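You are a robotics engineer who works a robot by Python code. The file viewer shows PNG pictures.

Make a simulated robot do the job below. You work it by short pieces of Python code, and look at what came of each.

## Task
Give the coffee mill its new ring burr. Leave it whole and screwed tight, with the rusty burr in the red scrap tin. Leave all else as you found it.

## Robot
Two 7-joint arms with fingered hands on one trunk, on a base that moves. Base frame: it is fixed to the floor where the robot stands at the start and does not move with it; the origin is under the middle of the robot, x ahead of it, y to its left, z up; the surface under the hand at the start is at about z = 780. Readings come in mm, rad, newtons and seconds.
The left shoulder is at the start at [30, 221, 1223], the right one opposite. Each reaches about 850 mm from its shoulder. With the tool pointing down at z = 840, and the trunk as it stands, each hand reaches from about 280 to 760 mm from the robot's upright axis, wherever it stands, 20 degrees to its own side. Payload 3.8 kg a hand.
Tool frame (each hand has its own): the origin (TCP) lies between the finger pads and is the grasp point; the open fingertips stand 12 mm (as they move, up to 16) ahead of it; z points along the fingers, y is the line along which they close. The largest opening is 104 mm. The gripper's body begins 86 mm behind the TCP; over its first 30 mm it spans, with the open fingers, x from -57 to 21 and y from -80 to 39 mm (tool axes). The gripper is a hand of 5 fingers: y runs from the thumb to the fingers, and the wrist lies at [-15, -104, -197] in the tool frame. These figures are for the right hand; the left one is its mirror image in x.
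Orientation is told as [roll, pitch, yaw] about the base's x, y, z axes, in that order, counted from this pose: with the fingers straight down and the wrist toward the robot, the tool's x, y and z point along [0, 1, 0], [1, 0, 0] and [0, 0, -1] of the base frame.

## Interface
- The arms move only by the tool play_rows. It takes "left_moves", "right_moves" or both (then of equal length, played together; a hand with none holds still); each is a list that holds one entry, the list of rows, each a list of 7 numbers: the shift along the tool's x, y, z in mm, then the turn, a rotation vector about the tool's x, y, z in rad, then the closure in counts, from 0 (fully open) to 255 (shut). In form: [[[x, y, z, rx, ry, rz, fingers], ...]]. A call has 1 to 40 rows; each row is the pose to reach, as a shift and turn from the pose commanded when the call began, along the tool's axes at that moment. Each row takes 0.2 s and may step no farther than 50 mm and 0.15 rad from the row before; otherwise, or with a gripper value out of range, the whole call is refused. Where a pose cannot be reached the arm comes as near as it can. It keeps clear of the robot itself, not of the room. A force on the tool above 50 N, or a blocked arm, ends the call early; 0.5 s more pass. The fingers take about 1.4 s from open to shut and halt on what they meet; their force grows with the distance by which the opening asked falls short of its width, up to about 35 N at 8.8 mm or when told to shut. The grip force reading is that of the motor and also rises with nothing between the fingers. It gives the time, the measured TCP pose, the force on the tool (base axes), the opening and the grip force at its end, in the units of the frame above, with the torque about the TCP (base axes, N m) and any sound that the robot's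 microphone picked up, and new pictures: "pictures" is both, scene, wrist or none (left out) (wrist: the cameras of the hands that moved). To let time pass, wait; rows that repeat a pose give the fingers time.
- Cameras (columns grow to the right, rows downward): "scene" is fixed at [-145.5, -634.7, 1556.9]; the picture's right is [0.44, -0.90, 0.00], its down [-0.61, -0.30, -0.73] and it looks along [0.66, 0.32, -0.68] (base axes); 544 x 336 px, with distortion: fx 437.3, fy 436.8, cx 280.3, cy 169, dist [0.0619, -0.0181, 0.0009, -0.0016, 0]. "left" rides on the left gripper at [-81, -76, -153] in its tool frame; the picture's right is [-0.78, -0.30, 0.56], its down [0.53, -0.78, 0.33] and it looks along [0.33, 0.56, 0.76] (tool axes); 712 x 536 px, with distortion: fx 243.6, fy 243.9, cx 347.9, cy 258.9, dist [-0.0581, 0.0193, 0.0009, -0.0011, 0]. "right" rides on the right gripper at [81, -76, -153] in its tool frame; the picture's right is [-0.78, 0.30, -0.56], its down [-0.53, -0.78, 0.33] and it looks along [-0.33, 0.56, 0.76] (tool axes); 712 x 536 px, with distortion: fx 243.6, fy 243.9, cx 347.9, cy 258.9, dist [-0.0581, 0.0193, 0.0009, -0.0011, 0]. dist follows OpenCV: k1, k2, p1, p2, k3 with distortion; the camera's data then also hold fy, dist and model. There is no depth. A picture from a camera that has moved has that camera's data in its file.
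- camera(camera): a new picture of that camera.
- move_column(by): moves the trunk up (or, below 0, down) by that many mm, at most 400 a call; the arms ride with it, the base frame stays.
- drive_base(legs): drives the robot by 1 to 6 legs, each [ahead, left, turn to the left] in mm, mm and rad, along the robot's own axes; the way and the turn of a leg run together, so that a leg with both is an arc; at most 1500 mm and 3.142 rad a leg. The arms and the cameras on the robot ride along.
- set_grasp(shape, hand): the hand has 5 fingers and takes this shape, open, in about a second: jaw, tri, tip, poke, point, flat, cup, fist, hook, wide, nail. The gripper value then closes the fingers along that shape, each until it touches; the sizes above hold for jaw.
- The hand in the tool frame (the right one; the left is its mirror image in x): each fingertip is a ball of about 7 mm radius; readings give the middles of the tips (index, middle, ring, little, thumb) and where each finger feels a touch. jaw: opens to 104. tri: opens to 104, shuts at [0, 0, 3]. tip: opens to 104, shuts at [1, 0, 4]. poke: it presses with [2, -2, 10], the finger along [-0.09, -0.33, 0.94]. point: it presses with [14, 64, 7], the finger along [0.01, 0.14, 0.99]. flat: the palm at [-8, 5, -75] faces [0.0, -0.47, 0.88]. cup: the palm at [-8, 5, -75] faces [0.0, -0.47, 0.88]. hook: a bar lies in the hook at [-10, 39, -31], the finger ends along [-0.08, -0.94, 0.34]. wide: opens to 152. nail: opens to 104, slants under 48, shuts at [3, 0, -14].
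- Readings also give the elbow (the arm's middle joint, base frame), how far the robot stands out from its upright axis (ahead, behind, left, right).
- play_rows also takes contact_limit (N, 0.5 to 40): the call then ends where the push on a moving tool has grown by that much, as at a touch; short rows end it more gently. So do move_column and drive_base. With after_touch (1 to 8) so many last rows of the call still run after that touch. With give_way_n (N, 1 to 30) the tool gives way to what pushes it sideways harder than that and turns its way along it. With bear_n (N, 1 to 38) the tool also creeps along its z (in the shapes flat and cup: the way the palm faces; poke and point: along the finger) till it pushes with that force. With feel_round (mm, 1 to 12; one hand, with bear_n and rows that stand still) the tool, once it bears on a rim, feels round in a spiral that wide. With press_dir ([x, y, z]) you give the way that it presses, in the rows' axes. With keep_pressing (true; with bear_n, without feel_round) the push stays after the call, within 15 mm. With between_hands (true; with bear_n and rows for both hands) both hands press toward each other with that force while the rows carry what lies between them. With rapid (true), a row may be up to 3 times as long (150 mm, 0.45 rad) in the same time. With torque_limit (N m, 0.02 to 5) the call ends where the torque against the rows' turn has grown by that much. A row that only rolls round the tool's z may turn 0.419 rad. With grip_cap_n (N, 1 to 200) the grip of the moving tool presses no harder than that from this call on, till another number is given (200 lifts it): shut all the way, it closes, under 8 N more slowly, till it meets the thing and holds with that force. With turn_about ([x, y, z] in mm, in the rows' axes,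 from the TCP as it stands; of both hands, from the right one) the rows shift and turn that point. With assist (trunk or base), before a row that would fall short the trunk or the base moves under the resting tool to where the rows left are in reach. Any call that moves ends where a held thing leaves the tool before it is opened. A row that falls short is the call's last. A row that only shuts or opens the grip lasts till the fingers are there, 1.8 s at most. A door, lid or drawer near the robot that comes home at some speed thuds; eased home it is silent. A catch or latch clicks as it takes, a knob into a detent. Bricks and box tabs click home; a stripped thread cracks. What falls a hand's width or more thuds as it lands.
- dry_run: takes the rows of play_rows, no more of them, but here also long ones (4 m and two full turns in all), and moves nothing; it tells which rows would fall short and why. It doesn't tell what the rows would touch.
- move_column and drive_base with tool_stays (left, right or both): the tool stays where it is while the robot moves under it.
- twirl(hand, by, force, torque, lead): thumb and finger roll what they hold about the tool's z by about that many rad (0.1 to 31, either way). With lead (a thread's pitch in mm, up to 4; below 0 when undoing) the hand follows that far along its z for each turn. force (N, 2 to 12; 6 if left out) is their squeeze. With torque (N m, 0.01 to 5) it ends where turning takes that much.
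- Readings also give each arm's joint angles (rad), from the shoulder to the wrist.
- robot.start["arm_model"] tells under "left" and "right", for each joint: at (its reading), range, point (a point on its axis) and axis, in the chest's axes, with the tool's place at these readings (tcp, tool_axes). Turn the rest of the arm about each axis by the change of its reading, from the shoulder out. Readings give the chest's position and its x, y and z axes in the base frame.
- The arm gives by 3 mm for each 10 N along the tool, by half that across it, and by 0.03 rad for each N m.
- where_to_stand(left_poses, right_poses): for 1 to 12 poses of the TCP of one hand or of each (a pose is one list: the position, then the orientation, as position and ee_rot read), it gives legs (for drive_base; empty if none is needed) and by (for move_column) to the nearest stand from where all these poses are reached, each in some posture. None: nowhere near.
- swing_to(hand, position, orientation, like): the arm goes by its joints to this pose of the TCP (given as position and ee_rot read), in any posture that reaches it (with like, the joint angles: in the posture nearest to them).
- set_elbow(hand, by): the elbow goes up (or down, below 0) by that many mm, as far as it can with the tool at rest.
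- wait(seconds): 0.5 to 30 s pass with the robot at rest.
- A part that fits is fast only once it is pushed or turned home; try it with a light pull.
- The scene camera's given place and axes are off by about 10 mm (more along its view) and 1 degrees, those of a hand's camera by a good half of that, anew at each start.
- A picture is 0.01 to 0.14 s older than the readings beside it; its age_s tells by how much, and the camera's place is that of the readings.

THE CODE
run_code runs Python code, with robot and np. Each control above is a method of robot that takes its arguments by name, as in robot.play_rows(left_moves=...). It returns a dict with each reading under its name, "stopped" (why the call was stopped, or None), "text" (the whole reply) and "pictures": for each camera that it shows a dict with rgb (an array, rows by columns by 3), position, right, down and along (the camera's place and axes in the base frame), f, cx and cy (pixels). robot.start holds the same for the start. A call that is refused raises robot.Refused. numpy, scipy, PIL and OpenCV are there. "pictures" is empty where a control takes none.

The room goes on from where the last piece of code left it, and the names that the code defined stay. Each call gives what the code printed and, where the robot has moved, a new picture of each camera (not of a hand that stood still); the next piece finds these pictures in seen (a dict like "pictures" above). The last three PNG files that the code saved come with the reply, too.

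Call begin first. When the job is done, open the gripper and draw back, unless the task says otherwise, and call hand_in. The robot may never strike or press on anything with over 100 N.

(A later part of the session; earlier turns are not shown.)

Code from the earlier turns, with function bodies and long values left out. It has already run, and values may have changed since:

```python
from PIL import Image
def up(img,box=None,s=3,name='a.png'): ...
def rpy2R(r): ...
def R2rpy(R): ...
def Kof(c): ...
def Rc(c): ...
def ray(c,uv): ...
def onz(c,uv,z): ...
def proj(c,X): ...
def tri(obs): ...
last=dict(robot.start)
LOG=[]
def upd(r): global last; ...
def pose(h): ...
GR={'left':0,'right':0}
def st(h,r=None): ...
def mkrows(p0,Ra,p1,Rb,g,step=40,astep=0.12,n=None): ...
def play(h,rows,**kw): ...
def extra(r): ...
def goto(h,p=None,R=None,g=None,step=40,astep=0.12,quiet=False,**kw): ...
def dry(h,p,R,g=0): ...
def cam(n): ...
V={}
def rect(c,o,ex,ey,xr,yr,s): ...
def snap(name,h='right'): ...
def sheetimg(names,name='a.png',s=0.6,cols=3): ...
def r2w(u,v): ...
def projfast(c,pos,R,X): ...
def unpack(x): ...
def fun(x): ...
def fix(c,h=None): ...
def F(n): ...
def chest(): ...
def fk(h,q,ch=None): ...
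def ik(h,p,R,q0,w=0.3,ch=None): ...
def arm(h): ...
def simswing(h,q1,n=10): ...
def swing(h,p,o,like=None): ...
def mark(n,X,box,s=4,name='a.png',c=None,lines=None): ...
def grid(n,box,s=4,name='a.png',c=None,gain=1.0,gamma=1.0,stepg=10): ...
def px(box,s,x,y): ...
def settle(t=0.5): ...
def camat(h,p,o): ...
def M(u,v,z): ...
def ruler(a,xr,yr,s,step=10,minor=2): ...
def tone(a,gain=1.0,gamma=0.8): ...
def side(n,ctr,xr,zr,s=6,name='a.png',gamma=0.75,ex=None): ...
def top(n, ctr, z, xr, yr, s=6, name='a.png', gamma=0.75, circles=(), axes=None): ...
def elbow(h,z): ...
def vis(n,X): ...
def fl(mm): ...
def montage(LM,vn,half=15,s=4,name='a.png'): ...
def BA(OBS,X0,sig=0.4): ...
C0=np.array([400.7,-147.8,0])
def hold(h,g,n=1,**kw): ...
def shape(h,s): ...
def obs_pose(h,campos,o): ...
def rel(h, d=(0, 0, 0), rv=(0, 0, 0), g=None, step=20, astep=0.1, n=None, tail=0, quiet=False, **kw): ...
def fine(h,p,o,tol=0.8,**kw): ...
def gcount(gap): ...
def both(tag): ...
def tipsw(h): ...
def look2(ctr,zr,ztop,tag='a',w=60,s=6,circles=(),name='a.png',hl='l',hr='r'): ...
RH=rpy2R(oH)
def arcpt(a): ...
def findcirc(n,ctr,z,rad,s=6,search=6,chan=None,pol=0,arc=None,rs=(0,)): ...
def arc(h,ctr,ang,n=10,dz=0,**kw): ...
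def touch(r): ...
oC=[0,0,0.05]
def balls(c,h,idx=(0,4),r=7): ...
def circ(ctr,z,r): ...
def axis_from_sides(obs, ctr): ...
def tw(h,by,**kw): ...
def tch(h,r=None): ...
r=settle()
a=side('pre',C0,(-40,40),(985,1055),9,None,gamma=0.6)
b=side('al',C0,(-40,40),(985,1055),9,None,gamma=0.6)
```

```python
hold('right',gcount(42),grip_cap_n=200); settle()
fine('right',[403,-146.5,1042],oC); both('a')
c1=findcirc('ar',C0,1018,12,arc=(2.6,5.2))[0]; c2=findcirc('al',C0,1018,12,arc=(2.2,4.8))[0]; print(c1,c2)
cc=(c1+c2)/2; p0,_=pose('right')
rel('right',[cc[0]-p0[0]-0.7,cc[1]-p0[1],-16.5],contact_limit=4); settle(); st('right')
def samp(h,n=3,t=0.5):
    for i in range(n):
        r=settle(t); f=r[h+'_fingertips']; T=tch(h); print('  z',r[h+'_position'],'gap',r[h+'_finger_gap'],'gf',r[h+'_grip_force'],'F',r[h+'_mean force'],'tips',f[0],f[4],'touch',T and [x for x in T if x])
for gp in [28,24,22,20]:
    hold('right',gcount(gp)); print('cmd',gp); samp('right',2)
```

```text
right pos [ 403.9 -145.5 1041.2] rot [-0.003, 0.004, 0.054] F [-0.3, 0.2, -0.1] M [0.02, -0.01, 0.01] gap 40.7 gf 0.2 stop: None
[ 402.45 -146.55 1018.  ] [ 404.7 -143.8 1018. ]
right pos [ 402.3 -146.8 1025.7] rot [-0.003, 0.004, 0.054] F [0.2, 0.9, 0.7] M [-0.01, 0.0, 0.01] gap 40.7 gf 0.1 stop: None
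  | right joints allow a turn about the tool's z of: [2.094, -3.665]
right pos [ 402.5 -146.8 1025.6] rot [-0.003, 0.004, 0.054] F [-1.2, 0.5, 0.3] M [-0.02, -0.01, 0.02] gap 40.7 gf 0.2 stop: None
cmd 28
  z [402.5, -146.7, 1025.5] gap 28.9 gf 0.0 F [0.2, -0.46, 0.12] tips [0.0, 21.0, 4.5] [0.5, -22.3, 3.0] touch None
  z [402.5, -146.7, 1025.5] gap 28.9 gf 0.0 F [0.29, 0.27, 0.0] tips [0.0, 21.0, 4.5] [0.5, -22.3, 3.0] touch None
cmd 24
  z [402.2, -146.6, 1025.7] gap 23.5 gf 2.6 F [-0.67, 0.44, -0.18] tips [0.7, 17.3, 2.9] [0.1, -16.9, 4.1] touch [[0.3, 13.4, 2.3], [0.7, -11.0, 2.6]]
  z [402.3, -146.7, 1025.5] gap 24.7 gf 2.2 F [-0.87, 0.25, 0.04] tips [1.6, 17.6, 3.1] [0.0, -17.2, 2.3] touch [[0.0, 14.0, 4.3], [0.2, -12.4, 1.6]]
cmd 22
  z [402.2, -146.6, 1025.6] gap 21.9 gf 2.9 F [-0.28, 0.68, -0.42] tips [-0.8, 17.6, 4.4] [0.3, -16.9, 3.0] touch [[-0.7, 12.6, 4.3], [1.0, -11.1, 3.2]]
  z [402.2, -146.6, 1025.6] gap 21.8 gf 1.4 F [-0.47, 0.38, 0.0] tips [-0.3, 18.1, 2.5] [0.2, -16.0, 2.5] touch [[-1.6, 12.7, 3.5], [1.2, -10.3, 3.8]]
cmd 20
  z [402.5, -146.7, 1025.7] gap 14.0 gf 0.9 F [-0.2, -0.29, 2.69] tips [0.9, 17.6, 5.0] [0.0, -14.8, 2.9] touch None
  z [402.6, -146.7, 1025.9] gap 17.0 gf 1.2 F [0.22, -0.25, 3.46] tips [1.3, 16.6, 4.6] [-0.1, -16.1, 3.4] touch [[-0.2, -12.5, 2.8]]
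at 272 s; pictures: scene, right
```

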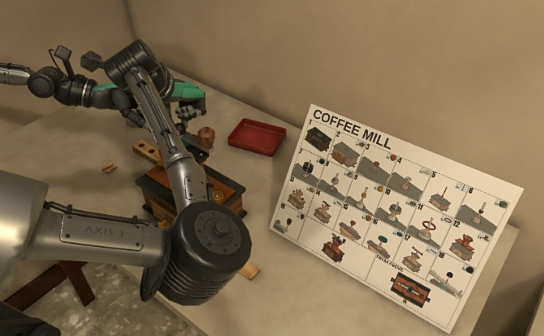

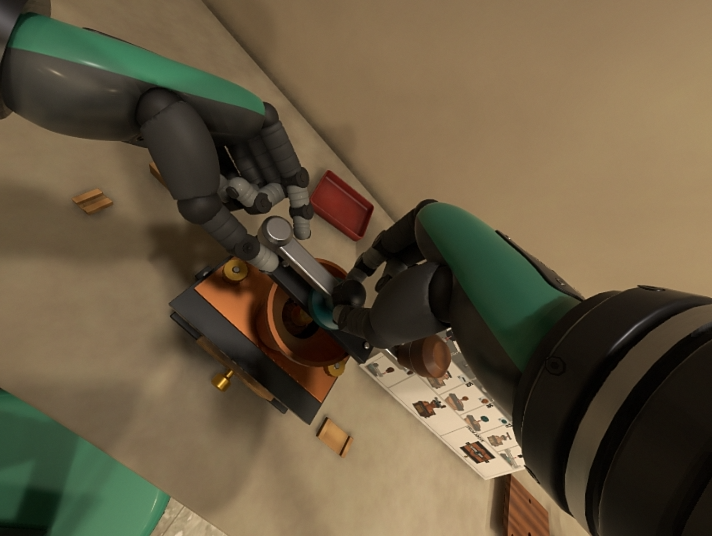

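```python
samp('right',3); snap('t1'); 
hold('right',gcount(32)); 
for cap in [3,8]:
    hold('right',255,grip_cap_n=cap); print('cap',cap); samp('right',3); hold('right',gcount(32))
hold('right',gcount(42)); rel('right',[0,0,45]); shape('right','tri'); hold('right',gcount(40))
goto('right',None,[0,0,-0.1],quiet=True)
fine('right',[402,-146.8,1046],[0,0,-0.1])
rel('right',[0,0,-19.5],contact_limit=4); settle(); st('right')
for cap in [4,8,14]:
    hold('right',255,grip_cap_n=cap); print('tri cap',cap); samp('right',3)
    if last['right_finger_gap']<10: break
both('a')
```

```text
z [402.4, -145.7, 1025.5] gap 17.2 gf 1.0 F [0.78, -2.55, 3.02] tips [0.6, 15.5, 4.6] [-0.5, -16.2, 2.8] touch None
  z [402.3, -145.3, 1025.2] gap 17.1 gf 0.3 F [-0.03, -1.6, 2.18] tips [0.6, 15.5, 4.6] [0.2, -17.9, 3.2] touch [[1.0, -14.5, 2.5]]
  z [402.4, -145.5, 1025.2] gap 19.2 gf 0.4 F [0.35, -1.44, 1.95] tips [0.6, 15.5, 4.6] [0.2, -17.9, 3.2] touch None
cap 3
  z [404.5, -146.5, 1025.6] gap 15.3 gf 3.2 F [2.05, -2.69, 4.41] tips [0.9, 11.4, 4.2] [-0.4, -17.6, 2.7] touch None
  z [404.4, -146.4, 1025.2] gap 14.1 gf 3.2 F [1.7, -2.58, 4.8] tips [0.0, 10.9, 3.6] [-1.5, -18.4, 3.2] touch None
  z [404.3, -146.6, 1025.1] gap 14.1 gf 2.9 F [1.39, -2.81, 4.35] tips [0.0, 10.9, 3.6] [-1.5, -18.4, 3.2] touch [[2.0, 7.5, 3.0], [0.1, -14.7, 3.6]]
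cap 8
  z [404.4, -148.0, 1027.5] gap 18.2 gf 4.9 F [0.06, -0.97, 0.11] tips [0.6, 14.2, 4.0] [0.1, -19.7, 3.1] touch [[2.0, 8.0, 4.3], [2.1, -15.4, 2.3]]
  z [404.4, -147.9, 1027.4] gap 17.8 gf 6.1 F [-0.15, -0.72, -0.35] tips [0.1, 13.7, 4.3] [0.1, -19.7, 3.1] touch [[1.7, 9.4, 3.3], [0.8, -13.9, 3.4]]
  z [404.5, -148.0, 1027.3] gap 18.4 gf 6.3 F [-0.04, -0.86, -0.1] tips [1.2, 14.1, 4.0] [0.1, -19.7, 3.1] touch [[1.5, 9.8, 4.0], [2.6, -15.0, 3.3]]
right pos [ 402.7 -147.8 1069.4] rot [-0.005, 0.003, 0.059] F [0.4, -0.4, 0.6] M [-0.01, 0.03, -0.03] gap 38.6 gf 0.0 stop: None
  | right joints allow a turn about the tool's z of: [2.094, -3.665]
right pos [ 401.8 -146.1 1047. ] rot [-0.006, 0.003, -0.105] F [0.6, -0.4, -0.6] M [-0.02, -0.05, 0.04] gap 39.0 gf 0.1 stop: None
right pos [ 402.9 -147.7 1027.6] rot [-0.006, 0.003, -0.105] F [-0.2, -0.3, -1.3] M [-0.03, -0.02, -0.05] gap 39.0 gf 0.2 stop: None
  | right joints allow a turn about the tool's z of: [1.92, -3.84]
right pos [ 402.9 -147.6 1027.7] rot [-0.006, 0.003, -0.105] F [-0.7, -0.2, 0.3] M [0.01, -0.02, 0.01] gap 39.0 gf 0.1 stop: None
tri cap 4
  z [401.6, -146.8, 1027.3] gap 7.0 gf 4.0 F [-0.15, 0.44, 2.87] tips [9.9, 12.5, 4.5] [0.1, -12.8, 4.6] touch [[7.9, 9.8, 4.4], [-6.5, 11.6, 8.3], [0.0, -10.1, 4.2]]
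  z [402.8, -147.1, 1028.7] gap 8.6 gf 3.8 F [-1.28, 0.22, 1.77] tips [9.5, 10.1, 4.6] [0.9, -13.5, 3.4] touch [[8.2, 9.0, 3.5], [-7.3, 12.1, 7.4], [0.1, -11.5, 2.9]]
  z [402.6, -147.0, 1029.1] gap 6.5 gf 4.4 F [-1.39, 0.86, 2.2] tips [9.5, 10.1, 4.6] [0.8, -12.9, 4.6] touch [[7.6, 7.6, 4.0], [-7.5, 13.3, 7.5], [1.2, -9.9, 4.5]]
at 303 s; pictures: scene, right
```

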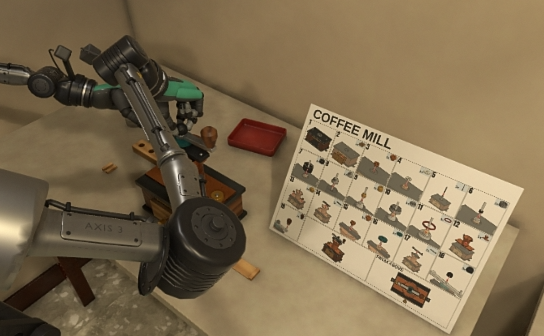

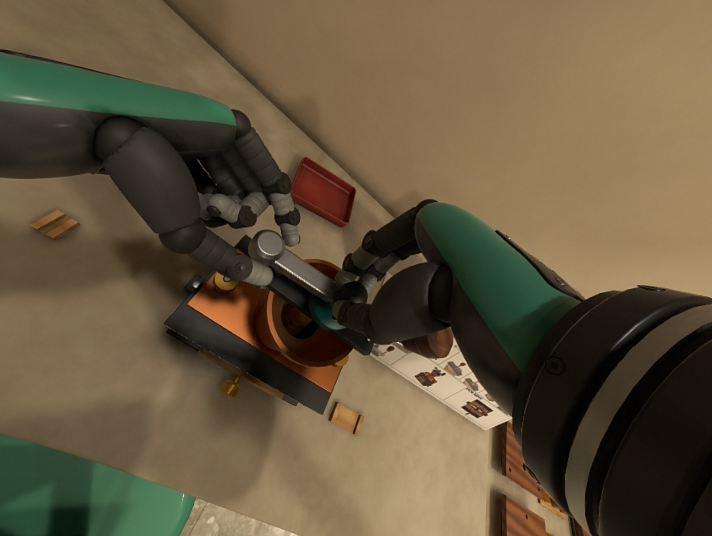

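```python
a=mark('ar',None,(300,240,400,340),7,None,lines=balls(F('ar'),'right',(0,1,4)))
b=mark('al',None,(360,230,470,330),7,None,lines=balls(F('al'),'right',(0,1,4)))
Image.fromarray(tone(np.hstack([a,b]),1,0.6)).save('a.png')
grid('t1',(300,240,400,340),7,'b.png',gamma=0.6)
print(LOG[-1]); print(last['text'])
```

```text
time_s: 300.8
left_position: [413.8, -80.8, 1013.7]
left_ee_rot: [-1.1, -0.004, -0.2]
left_ft_force: [-0.8, -0.1, 0.5]
left_mean force: [-0.12, 0.1, 0.02]
left_moment: [-0.03, -0.02, -0.03]
left_finger_gap: 24.6
left_grip_force: 0.1
left_shape: tip
left_fingertips: [[0.0, 18.5, 3.7], [8.0, -4.0, -46.8], [24.7, -7.3, -54.9], [35.7, -7.6, -62.4], [-0.5, -19.4, 3.5]]
left_joint angles: [1.121, 0.646, -1.564, 1.623, 1.471, -0.124, 0.956]
left_elbow: [158.4, 371.0, 1182.2]
right_position: [401.8, -146.9, 1027.8]
right_ee_rot: [-0.004, 0.003, -0.105]
right_ft_force: [-1.2, -0.4, 10.6]
right_mean force: [-0.49, 0.21, 1.25]
right_moment: [0.06, -0.06, -0.04]
right_finger_gap: 10.0
right_grip_force: 4.1
right_shape: tri
right_fingertips: [[9.8, 12.6, 4.8], [-9.5, 13.5, 4.4], [-24.7, -7.1, -56.4], [-35.6, -8.5, -62.9], [-0.5, -15.1, 4.4]]
right_joint angles: [0.747, 0.735, -0.836, 2.046, 0.496, -1.571, 1.005]
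right_elbow: [105.5, -401.6, 1135.9]
right joints allow a turn about the tool's z of: [1.92, -3.84]
trunk travel left (down, up): [-367.0, 89.0]
robot x, y, heading: [-79.6, 0.1, 0.002]
stands out: [551.0, 361.0, 439.0, 477.0]
chest position: [-102.7, -1.4, 1296.2]
chest axes: [[0.9998, 0.0, -0.0223], [0.0, 1.0, 0.0], [0.0223, 0.0, 0.9998]]
taken
at 303 s; pictures: a.png, b.png
```

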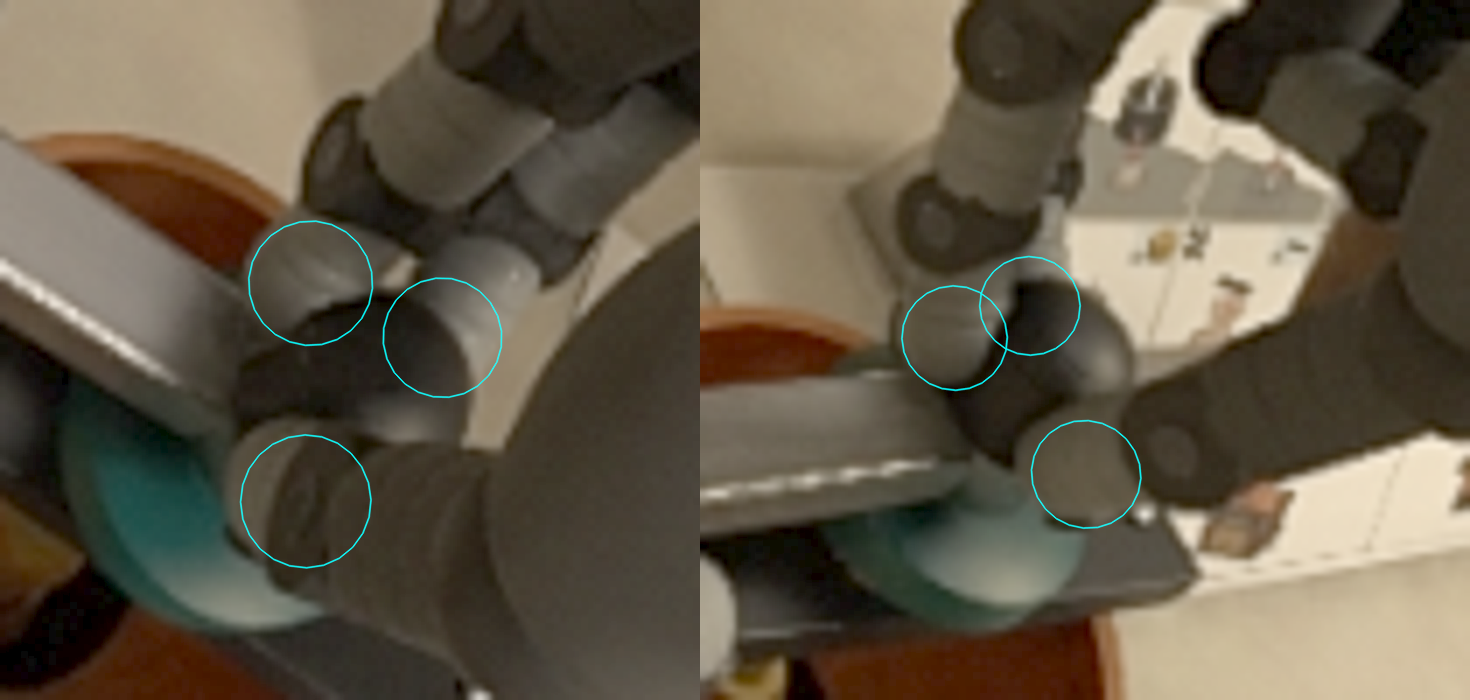

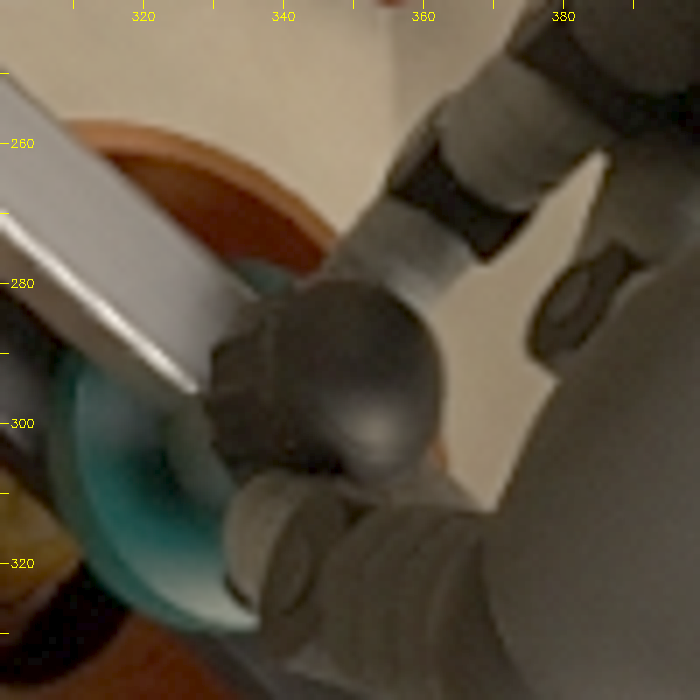

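```python
hold('right',gcount(42),grip_cap_n=200); rel('right',[0,0,45]); shape('right','tip'); hold('right',gcount(36))
fine('right',[402,-146.8,1046],oC); both('a'); V['pre']=V['al']; V['prer']=V['ar']
c1=findcirc('ar',C0,1018,12,arc=(2.6,5.2))[0]; c2=findcirc('al',C0,1018,12,arc=(2.2,4.8))[0]; print(c1,c2)
cc=(c1+c2)/2; p0,_=pose('right')
rel('right',[cc[0]-p0[0]-0.7,cc[1]-p0[1],1025.5-p0[2]],contact_limit=4); settle(); st('right')
hold('right',gcount(23)); samp('right',2)
for i in range(4):
    rel('right',[0,0,1.5],quiet=True); samp('right',1)
both('a')
a=side('pre',C0,(-40,40),(985,1055),9,None,gamma=0.6); b=side('al',C0,(-40,40),(985,1055),9,None,gamma=0.6); Image.fromarray(np.hstack([a,b])).save('a.png')
```

```text
right pos [ 402.9 -146.2 1072.6] rot [-0.006, 0.003, -0.105] F [-0.2, 0.6, -0.2] M [0.01, 0.04, -0.03] gap 42.8 gf 0.0 stop: None
  | right joints allow a turn about the tool's z of: [1.92, -3.84]
right pos [ 403.3 -145.6 1046.4] rot [0.003, 0.002, 0.051] F [0.0, 0.0, 0.0] M [0.01, 0.01, -0.01] gap 35.3 gf 0.0 stop: None
[ 403.7  -147.05 1018.  ] [ 405.45 -147.8  1018.  ]
right pos [ 402.3 -148.2 1025.1] rot [0.003, 0.002, 0.051] F [-0.9, 0.2, -0.1] M [0.02, 0.01, -0.01] gap 35.3 gf 0.0 stop: None
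  | right joints allow a turn about the tool's z of: [2.094, -3.665]
right pos [ 402.2 -148.1 1025.3] rot [0.003, 0.002, 0.051] F [0.3, 0.9, 0.7] M [0.01, 0.02, 0.02] gap 35.3 gf 0.1 stop: None
  z [402.4, -147.9, 1025.3] gap 23.2 gf 3.6 F [0.31, 0.36, 0.21] tips [-0.3, 16.5, 3.2] [1.0, -17.9, 2.1] touch [[-0.5, 12.9, 3.9], [0.4, -12.2, 2.7]]
  z [402.3, -147.9, 1025.3] gap 25.3 gf 3.5 F [0.65, 0.45, 0.48] tips [0.1, 17.5, 3.7] [-0.2, -19.5, 2.3] touch [[-0.7, 13.1, 4.2], [0.6, -12.5, 2.8]]
  z [402.1, -146.9, 1027.1] gap 20.8 gf 1.1 F [-0.52, 0.35, -1.45] tips [1.2, 17.7, 5.3] [-0.4, -19.0, 2.3] touch [[0.0, 12.6, 4.3], [0.4, -11.1, 2.6]]
  z [402.7, -147.6, 1029.2] gap 21.3 gf 0.5 F [0.3, 0.25, -0.91] tips [-0.3, 19.1, 4.3] [-0.4, -19.0, 2.3] touch [[-1.5, 12.6, 3.6], [1.1, -12.0, 1.9]]
  z [401.6, -147.9, 1030.0] gap 21.3 gf 0.4 F [0.09, 0.29, -0.7] tips [-0.3, 19.1, 4.3] [-0.4, -19.0, 2.3] touch [[-0.6, 13.2, 4.1], [0.9, -12.4, 2.9]]
  z [402.9, -147.3, 1030.0] gap 21.3 gf 0.4 F [-0.04, 0.12, -0.89] tips [-0.3, 19.1, 4.3] [-0.4, -19.0, 2.3] touch [[-1.3, 12.7, 3.9], [1.3, -12.4, 2.6]]
at 320 s; pictures: scene, right, a.png
```

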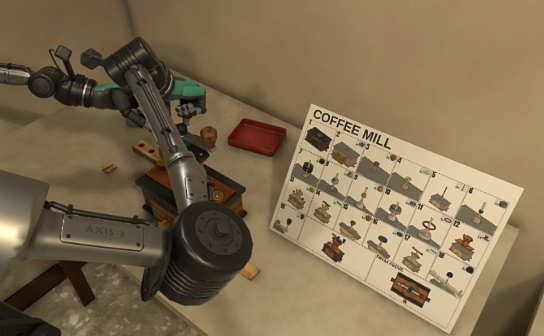

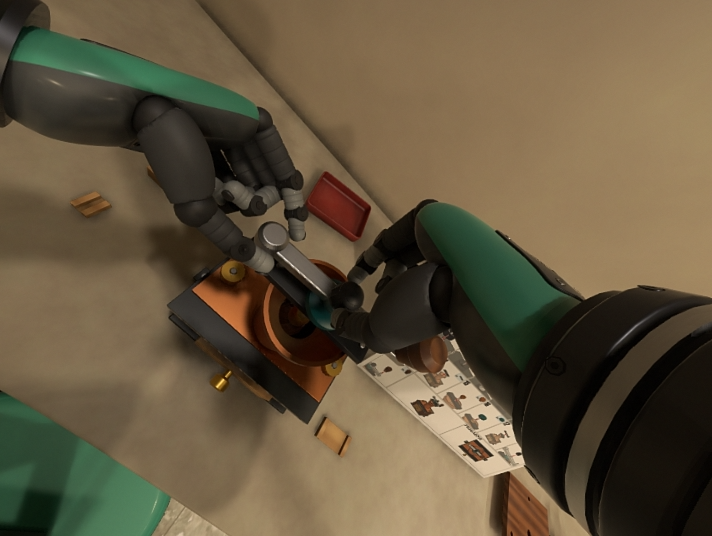

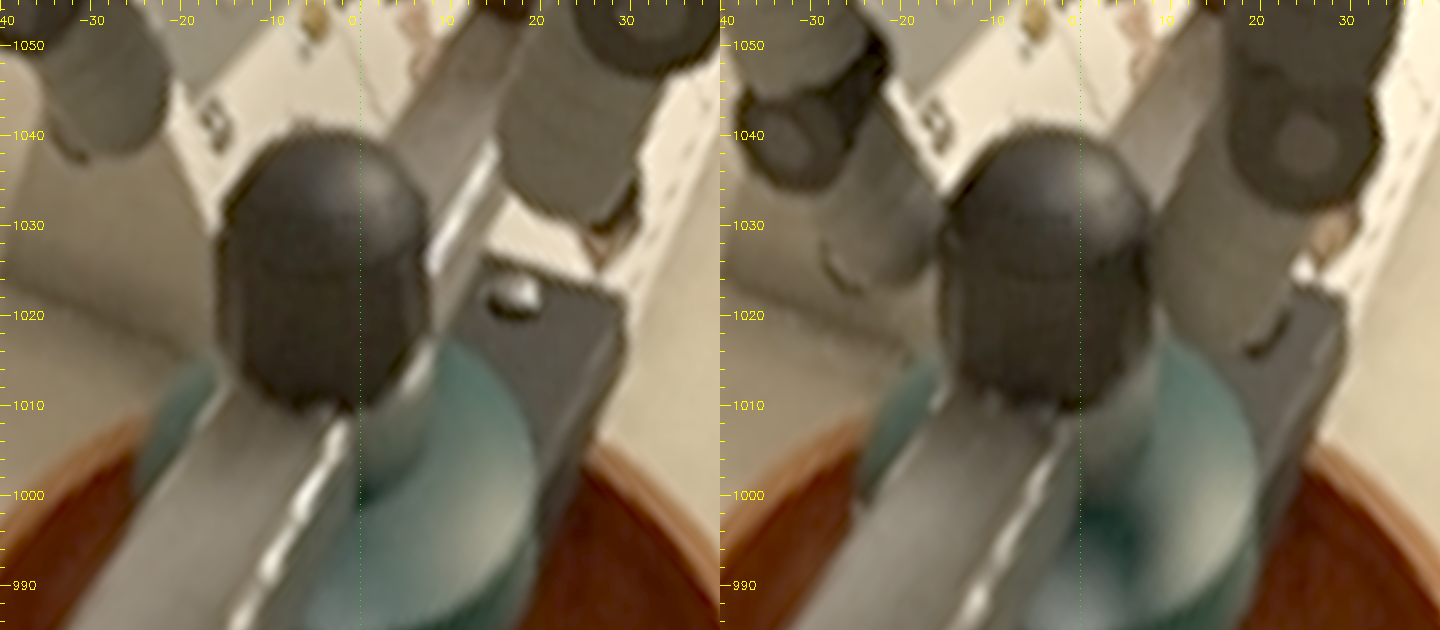

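```python
hold('right',gcount(30)); rel('right',[0,0,-4.5]); settle()
tw('right',-6.28,force=4)
hold('right',gcount(36)); both('a')
a=side('pre',C0,(-40,40),(985,1055),9,None,gamma=0.6); b=side('al',C0,(-40,40),(985,1055),9,None,gamma=0.6); Image.fromarray(np.hstack([a,b])).save('a.png')
```

```text
right pos [ 402.6 -148.5 1026.9] rot [0.003, 0.002, 0.051] F [0.5, -0.4, 0.5] M [0.02, -0.02, 0.02] gap 27.2 gf 0.2 stop: None
  | right joints allow a turn about the tool's z of: [2.094, -3.665]
right pos [ 402.7 -147.6 1028.4] rot [0.002, 0.002, 0.051] F [0.4, 0.3, 0.8] M [-0.01, -0.01, 0.01] gap 26.4 gf 0.0 stop: it turns too hard, or the strokes slip, at about 0.10 N m
  | fingers rolled: -6.231 / strokes: 11 / stopped: it turns too hard, or the strokes slip, at about 0.10 N m
  tips [1.2, 18.8, 4.5] [0.3, -21.5, 3.0] []
at 348 s; pictures: scene, right, a.png
```

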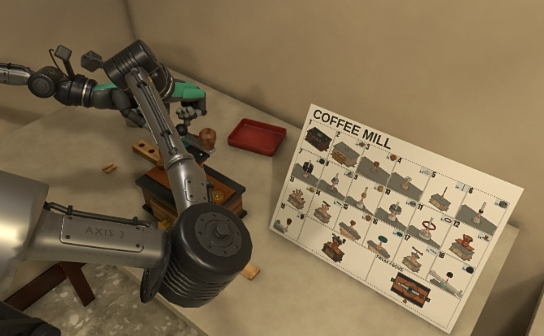

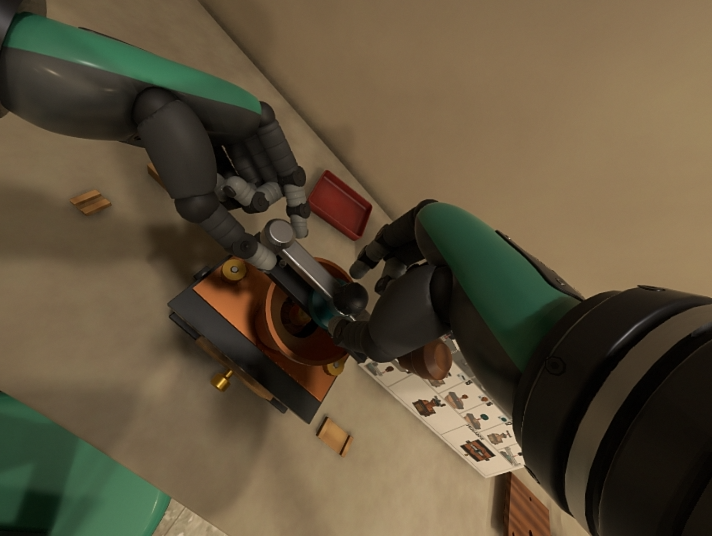

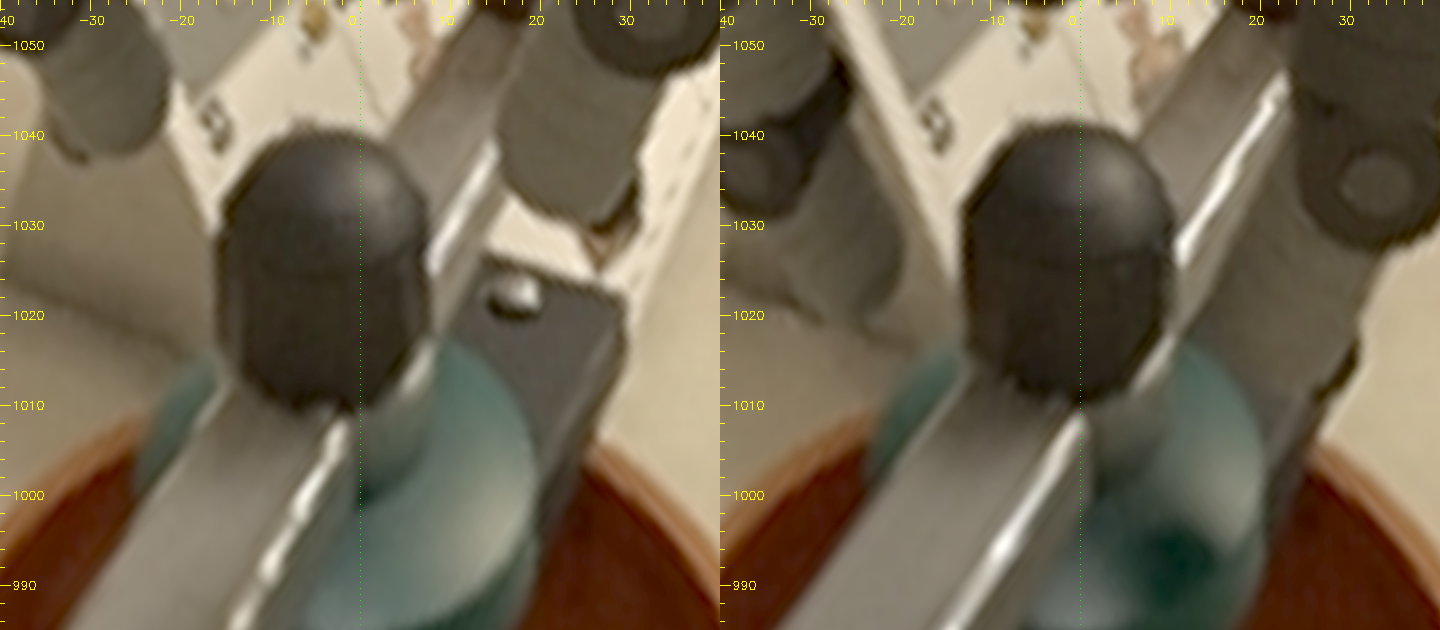

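```python
hold('left',gcount(45),grip_cap_n=200); rel('left',-70*RH[:,2]); arm('left')
goto('left',[470,40,1045],[-0.5,-0.45,-0.5],step=30); arm('left')
hold('left',200)
oL=[0,-0.9,-0.85]; pL=obs_pose('left',[320,20,1022],oL); print(pL)
goto('left',pL+np.array([0,25,10]),oL,step=30); goto('left',pL,oL); arm('left'); settle(); both('a')
a=side('o1',C0,(-45,45),(975,1055),8,None,gamma=0.6); b=side('al',C0,(-45,45),(975,1055),8,None,gamma=0.6); Image.fromarray(np.hstack([a,b])).save('a.png')
```

```text
left pos [ 427.1  -18.7 1045.8] rot [-1.098, -0.006, -0.199] F [0.4, -0.1, 0.0] M [0.01, -0.01, 0.01] gap 44.1 gf 0.1 stop: None
  | left joints allow a turn about the tool's z of: [0.0, 0.0]
left q [1.014, 0.791, -1.333, 1.677, 1.829, -0.298, 0.543] elbow [128.2, 406.5, 1179.1]
left pos [ 470.    38.2 1043.8] rot [-0.498, -0.45, -0.499] F [0.3, -0.5, 0.7] M [0.0, 0.0, 0.01] gap 44.1 gf 0.1 stop: None
  | left joints allow a turn about the tool's z of: [0.0, 0.0]
left q [1.028, 0.846, -1.265, 1.663, 1.644, -0.316, -0.002] elbow [123.0, 420.5, 1189.0]
[491.13 -52.07 986.43]
left pos [489.6 -25.9 998.1] rot [-0.012, -0.896, -0.846] F [0.0, 0.0, -0.1] M [0.03, 0.02, -0.04] gap 21.2 gf 0.1 stop: None
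  | left joints allow a turn about the tool's z of: [5.236, -2.269]
left pos [492.  -53.7 985.2] rot [-0.001, -0.897, -0.845] F [-0.3, -0.1, -0.4] M [-0.01, 0.0, -0.02] gap 21.2 gf 0.1 stop: None
  | left joints allow a turn about the tool's z of: [5.236, -2.269]
left q [0.445, 0.3, -0.675, 1.426, 1.862, -0.269, -1.379] elbow [73.1, 288.8, 1044.0]
at 356 s; pictures: scene, left, a.png
```

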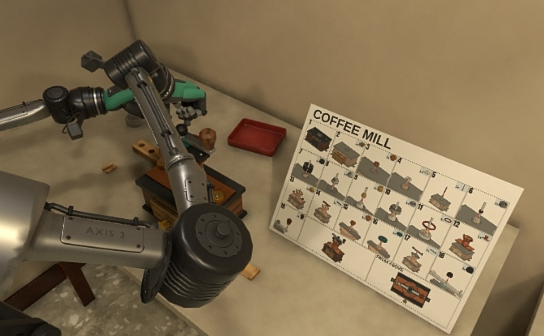

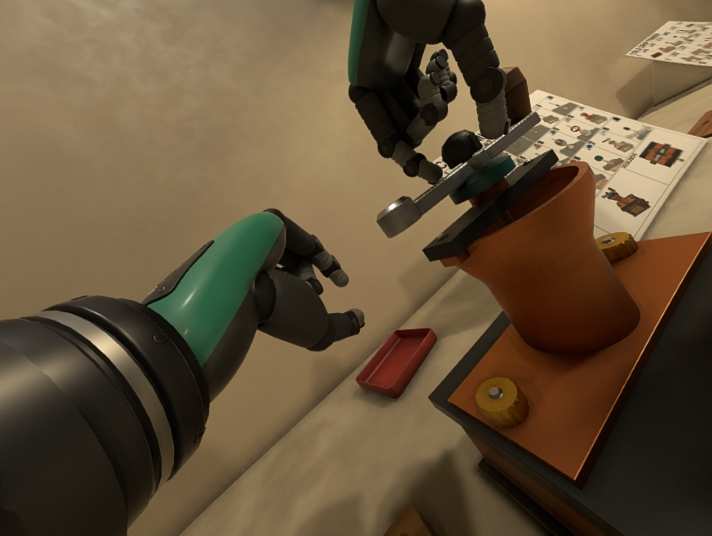

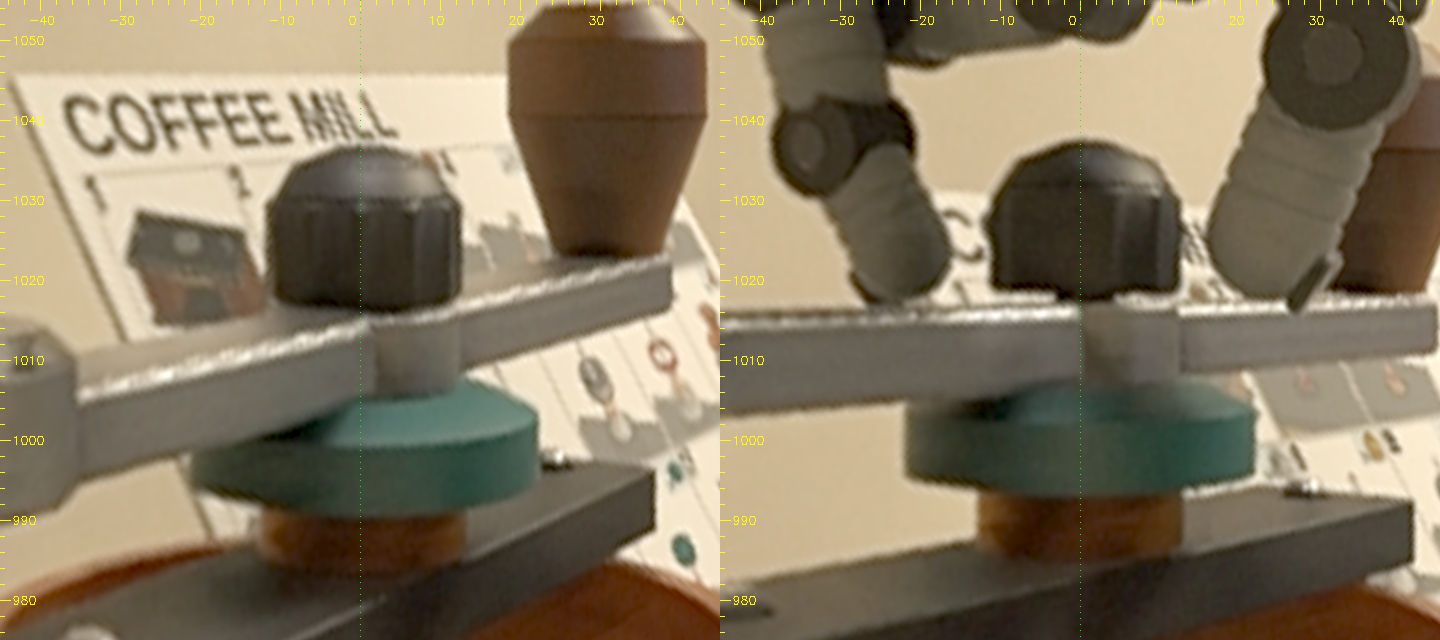

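```python
V['pre']=V['al']
def cmp2(a,b,ctr=None,xr=(-45,45),zr=(975,1055),s=8,name='a.png'):
    ctr=C0 if ctr is None else ctr
    Image.fromarray(np.hstack([side(n,ctr,xr,zr,s,None,gamma=0.6) for n in (a,b)])).save(name)
hold('right',gcount(28))
tw('right',-4,force=4)
hold('right',gcount(36)); both('a'); cmp2('pre','al')
```

```text
right pos [ 402.2 -148.6 1027.1] rot [0.002, 0.002, 0.051] F [0.6, -0.3, -0.6] M [0.03, 0.0, -0.01] gap 30.4 gf 0.0 stop: it turns too hard, or the strokes slip, at about 0.08 N m
  | fingers rolled: -3.927 / strokes: 8 / stopped: it turns too hard, or the strokes slip, at about 0.08 N m
  tips [0.9, 18.3, 2.8] [-0.1, -19.4, 1.8] []
at 374 s; pictures: scene, a.png
```

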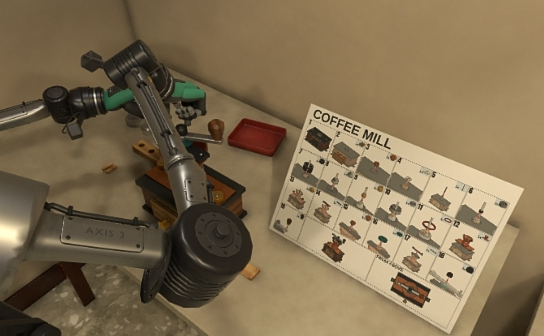

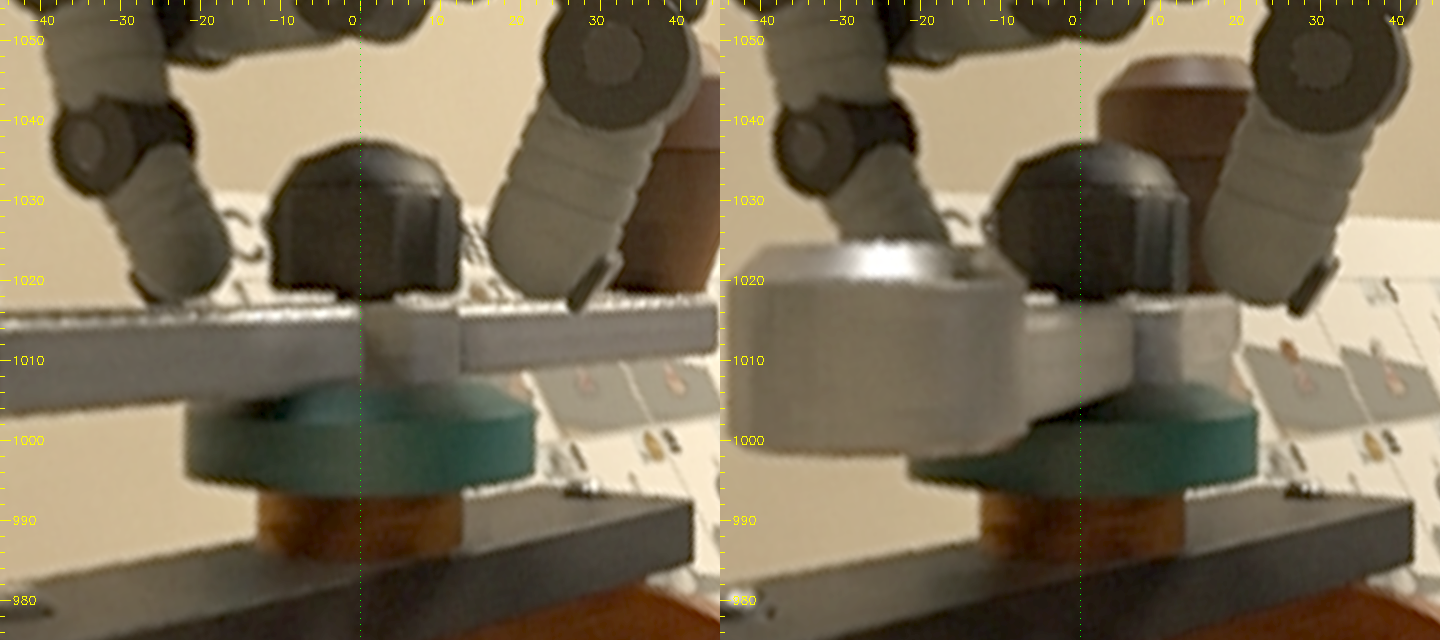

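```python
hold('right',gcount(22.5)); rel('right',rv=[0,0,-0.3],astep=0.06); hold('right',gcount(32)); rel('right',rv=[0,0,0.3],quiet=True)
hold('right',gcount(22.5)); rel('right',rv=[0,0,-0.25],astep=0.06); hold('right',gcount(32)); rel('right',rv=[0,0,0.25],quiet=True); settle(); st('right')
ims=[]
for cap in [4,8,12]:
    hold('right',255,grip_cap_n=cap); print('cap',cap); samp('right',2); snap('t1','left'); ims.append(side('t1',C0,(-32,32),(1000,1050),8,None,gamma=0.6))
    if last['right_finger_gap']<8: break
    if cap==12:
        snap('t1','left')
hold('right',gcount(34),grip_cap_n=200)
Image.fromarray(np.hstack(ims)).save('a.png')
```

```text
right pos [ 404.2 -148.3 1027.7] rot [0.002, -0.005, -0.256] F [-0.8, 0.5, 0.4] M [0.01, 0.0, 0.04] gap 16.3 gf 1.2 stop: None
  | right joints allow a turn about the tool's z of: [0.524, -4.014]
right pos [ 402.8 -148.  1026. ] rot [0.006, -0.006, -0.203] F [0.4, -0.3, 0.9] M [0.0, -0.01, 0.0] gap 18.8 gf 1.0 stop: None
  | right joints allow a turn about the tool's z of: [1.745, -3.84]
right pos [ 402.8 -148.6 1025.9] rot [0.001, -0.004, 0.045] F [0.8, -0.2, -0.1] M [-0.01, 0.02, 0.01] gap 32.0 gf 0.0 stop: None
cap 4
  z [402.7, -148.5, 1025.7] gap 22.7 gf 4.1 F [-0.14, 0.08, -0.1] tips [0.2, 17.6, 3.6] [0.7, -17.9, 2.1] touch [[0.3, 12.5, 3.1], [-0.3, -12.6, 2.3]]
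  z [402.8, -148.5, 1025.7] gap 22.7 gf 4.2 F [-0.61, -0.08, 0.08] tips [0.2, 17.6, 3.6] [0.7, -17.9, 2.1] touch [[-0.1, 11.5, 2.7], [-0.2, -12.6, 3.5]]
cap 8
  z [402.7, -148.5, 1025.9] gap 20.6 gf 7.7 F [-0.51, -0.32, -0.02] tips [0.7, 16.8, 4.0] [0.4, -16.4, 3.1] touch [[-0.3, 13.1, 4.0], [0.7, -11.6, 2.8]]
  z [402.7, -148.5, 1025.9] gap 20.6 gf 7.9 F [-0.14, -0.13, 0.15] tips [0.7, 16.8, 4.0] [0.4, -16.4, 3.1] touch [[0.0, 13.8, 3.9], [0.0, -11.6, 2.9]]
cap 12
  z [402.9, -148.4, 1025.9] gap 18.8 gf 12.5 F [-0.03, -0.07, -0.09] tips [0.4, 16.9, 4.3] [0.4, -16.4, 3.1] touch [[0.2, 11.9, 4.5], [0.6, -11.5, 3.7]]
  z [402.8, -148.4, 1025.9] gap 18.8 gf 12.3 F [-0.04, 0.38, -0.25] tips [0.4, 16.9, 4.3] [0.4, -16.4, 3.1] touch [[0.8, 12.0, 4.7], [1.3, -11.9, 2.9]]
at 392 s; pictures: scene, a.png
```

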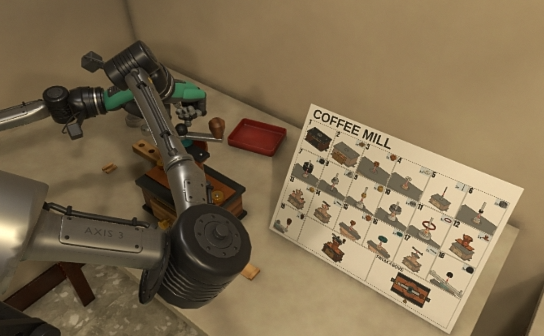

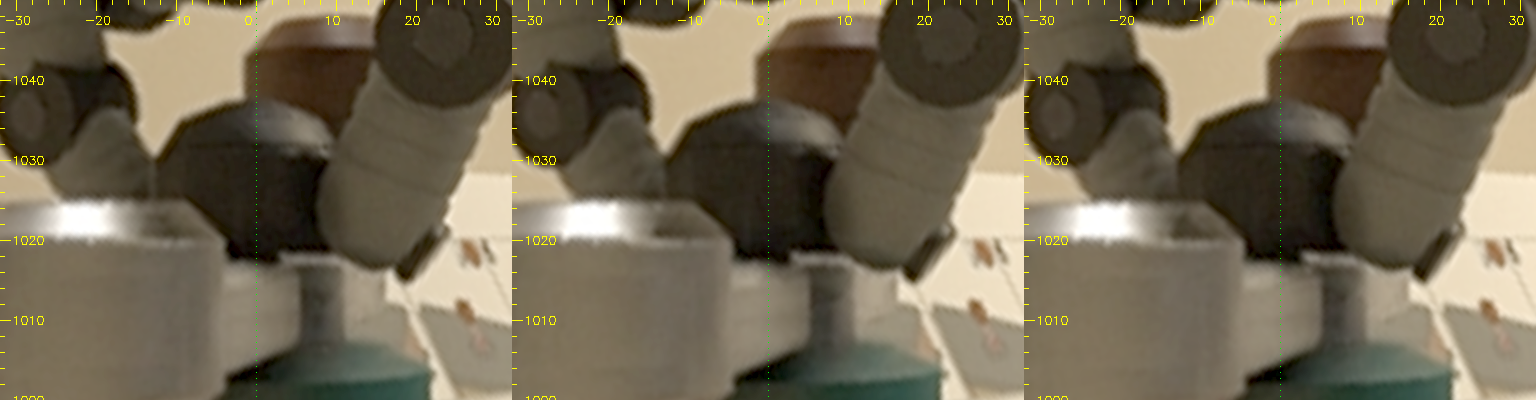

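```python
hold('right',gcount(42)); rel('right',[0,0,50],contact_limit=5); settle(); both('a')
top('ar',C0,1021,(-110,110),(-70,70),6,'a.png',circles=[75]);
def crank_angle(n,lo=-0.8,hi=0.9,z=1021):
    best=None
    for a in np.arange(lo,hi,0.12):
        p,_,v=findcirc(n,arcpt(a),z,8.9,search=5,s=4)
        if best is None or v>best[0]: best=(v,p)
    p=best[1]; return np.arctan2(-(p[0]-C0[0]),p[1]-C0[1]),p
print(crank_angle('ar'))
```

```text
right pos [ 403.7 -148.8 1076.6] rot [0.001, -0.004, 0.045] F [0.0, 0.1, -0.4] M [0.0, -0.02, 0.01] gap 39.3 gf 0.0 stop: None
  | right joints allow a turn about the tool's z of: [2.094, -3.665]
(np.float64(0.2771821777057772), array([ 381.47,  -80.22, 1021.  ]))
at 396 s; pictures: scene, right, a.png
```

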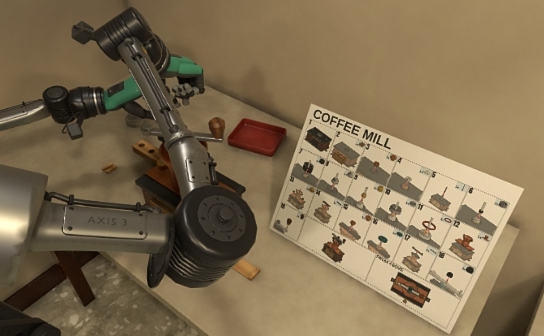

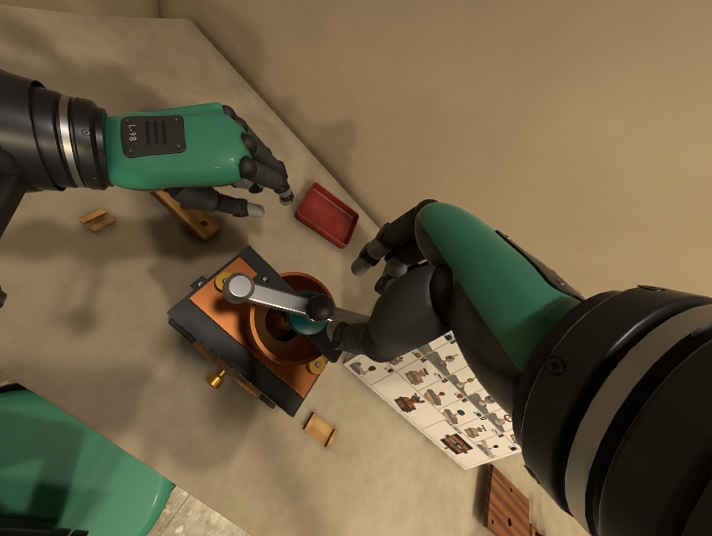

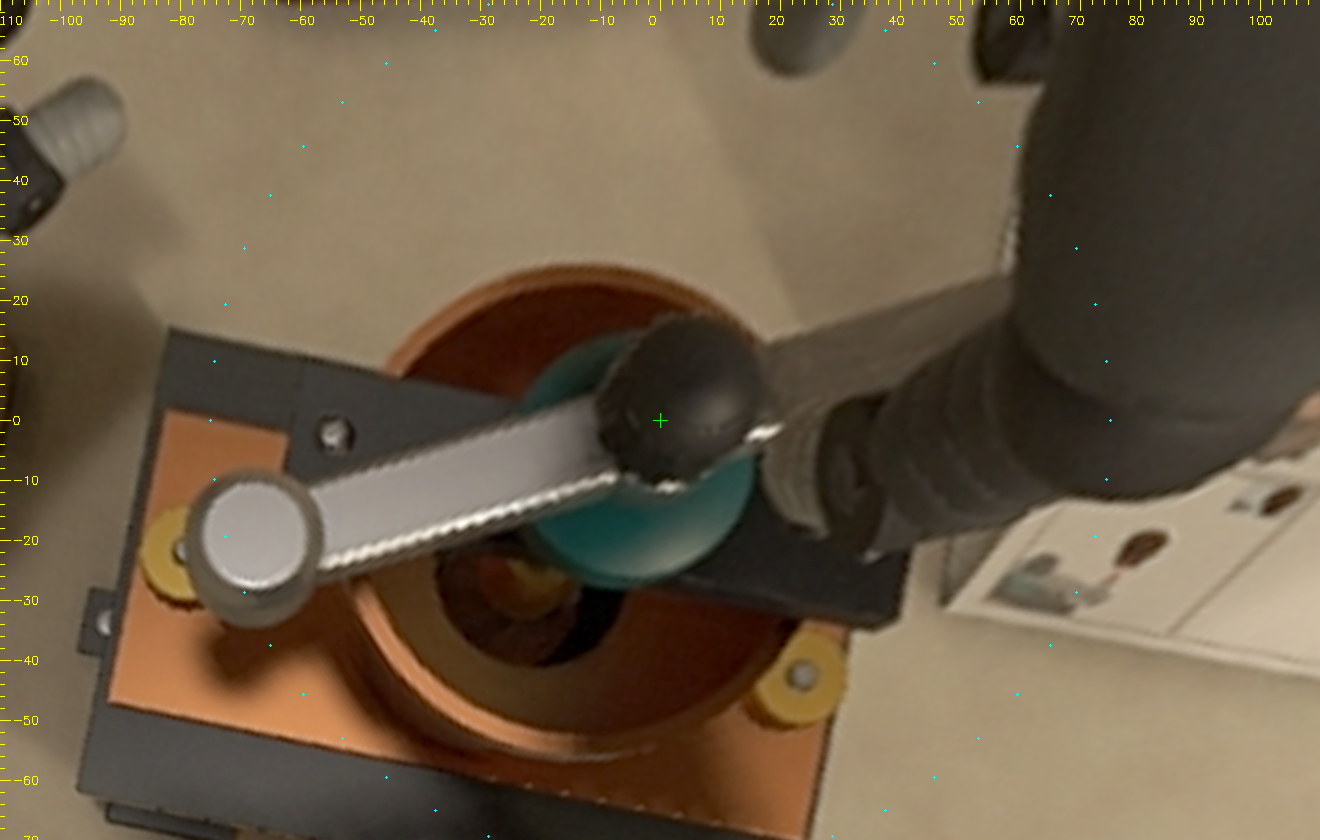

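```python
def left_obs_to_mid():
    goto('left',pL+np.array([0,40,20]),oL,step=30,quiet=True); goto('left',[470,40,1045],[-0.5,-0.45,-0.5],step=30)
def fork(cw,a,depth=6):
    o=[-1.1,0,a]; R_=rpy2R(o); rad=np.array([-np.sin(a),np.cos(a),0])
    tip=np.array([cw[0],cw[1],1012.5])-depth*rad; tcp=tip-3.5*R_[:,2]
    hold('left',gcount(48))
    goto('left',tcp-65*R_[:,2],o,step=25); fine('left',tcp-32*R_[:,2],o)
    rel('left',32*R_[:,2],contact_limit=4); hold('left',gcount(25)); arm('left')
left_obs_to_mid()
fork([381.5,-80.2],0.28,depth=4)
arc('left',[401.5,-151],-0.58,10,contact_limit=6); settle(); both('a')
top('ar',C0,1021,(-110,110),(-70,70),6,'a.png',circles=[75]); print(crank_angle('ar',-0.6,0))
print(findcirc('ar',C0,1018,12,arc=(2.6,5.2))[0],findcirc('al',C0,1018,12,arc=(2.2,4.8))[0])
```

```text
left pos [ 469.6   39.6 1044.4] rot [-0.496, -0.453, -0.501] F [0.1, -0.1, 0.4] M [0.0, 0.02, 0.0] gap 21.5 gf 0.1 stop: None
  | left joints allow a turn about the tool's z of: [0.0, 0.0]
left pos [ 366.9  -26.1 1044.7] rot [-1.1, -0.003, 0.286] F [-0.9, -0.6, 1.2] M [0.02, 0.01, 0.01] gap 45.0 gf 0.1 stop: None
  | left joints allow a turn about the tool's z of: [5.76, -2.094]
left pos [ 374.   -53.5 1027.1] rot [-1.099, 0.002, 0.284] F [0.3, 0.7, 0.9] M [0.0, 0.01, 0.0] gap 45.0 gf 0.1 stop: None
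left pos [ 381.   -81.8 1013.3] rot [-1.099, 0.002, 0.284] F [1.0, 0.3, 0.3] M [0.0, 0.01, 0.04] gap 45.0 gf 0.1 stop: None
  | left joints allow a turn about the tool's z of: [5.76, -1.222]
left q [0.162, 0.298, -0.7, 1.979, 0.03, -0.71, 1.587] elbow [-1.7, 288.9, 1017.7]
left pos [ 424.1  -79.4 1013. ] rot [-1.101, 0.005, -0.299] F [0.1, 0.3, 0.1] M [-0.02, 0.04, -0.01] gap 25.3 gf 0.1 stop: None
  | left joints allow a turn about the tool's z of: [0.0, 0.0]
(np.float64(-0.3055912494562147), array([ 422.37,  -79.11, 1021.  ]))
[ 402.45 -149.05 1018.  ] [ 401.7  -147.05 1018.  ]
at 410 s; pictures: scene, left, a.png
```

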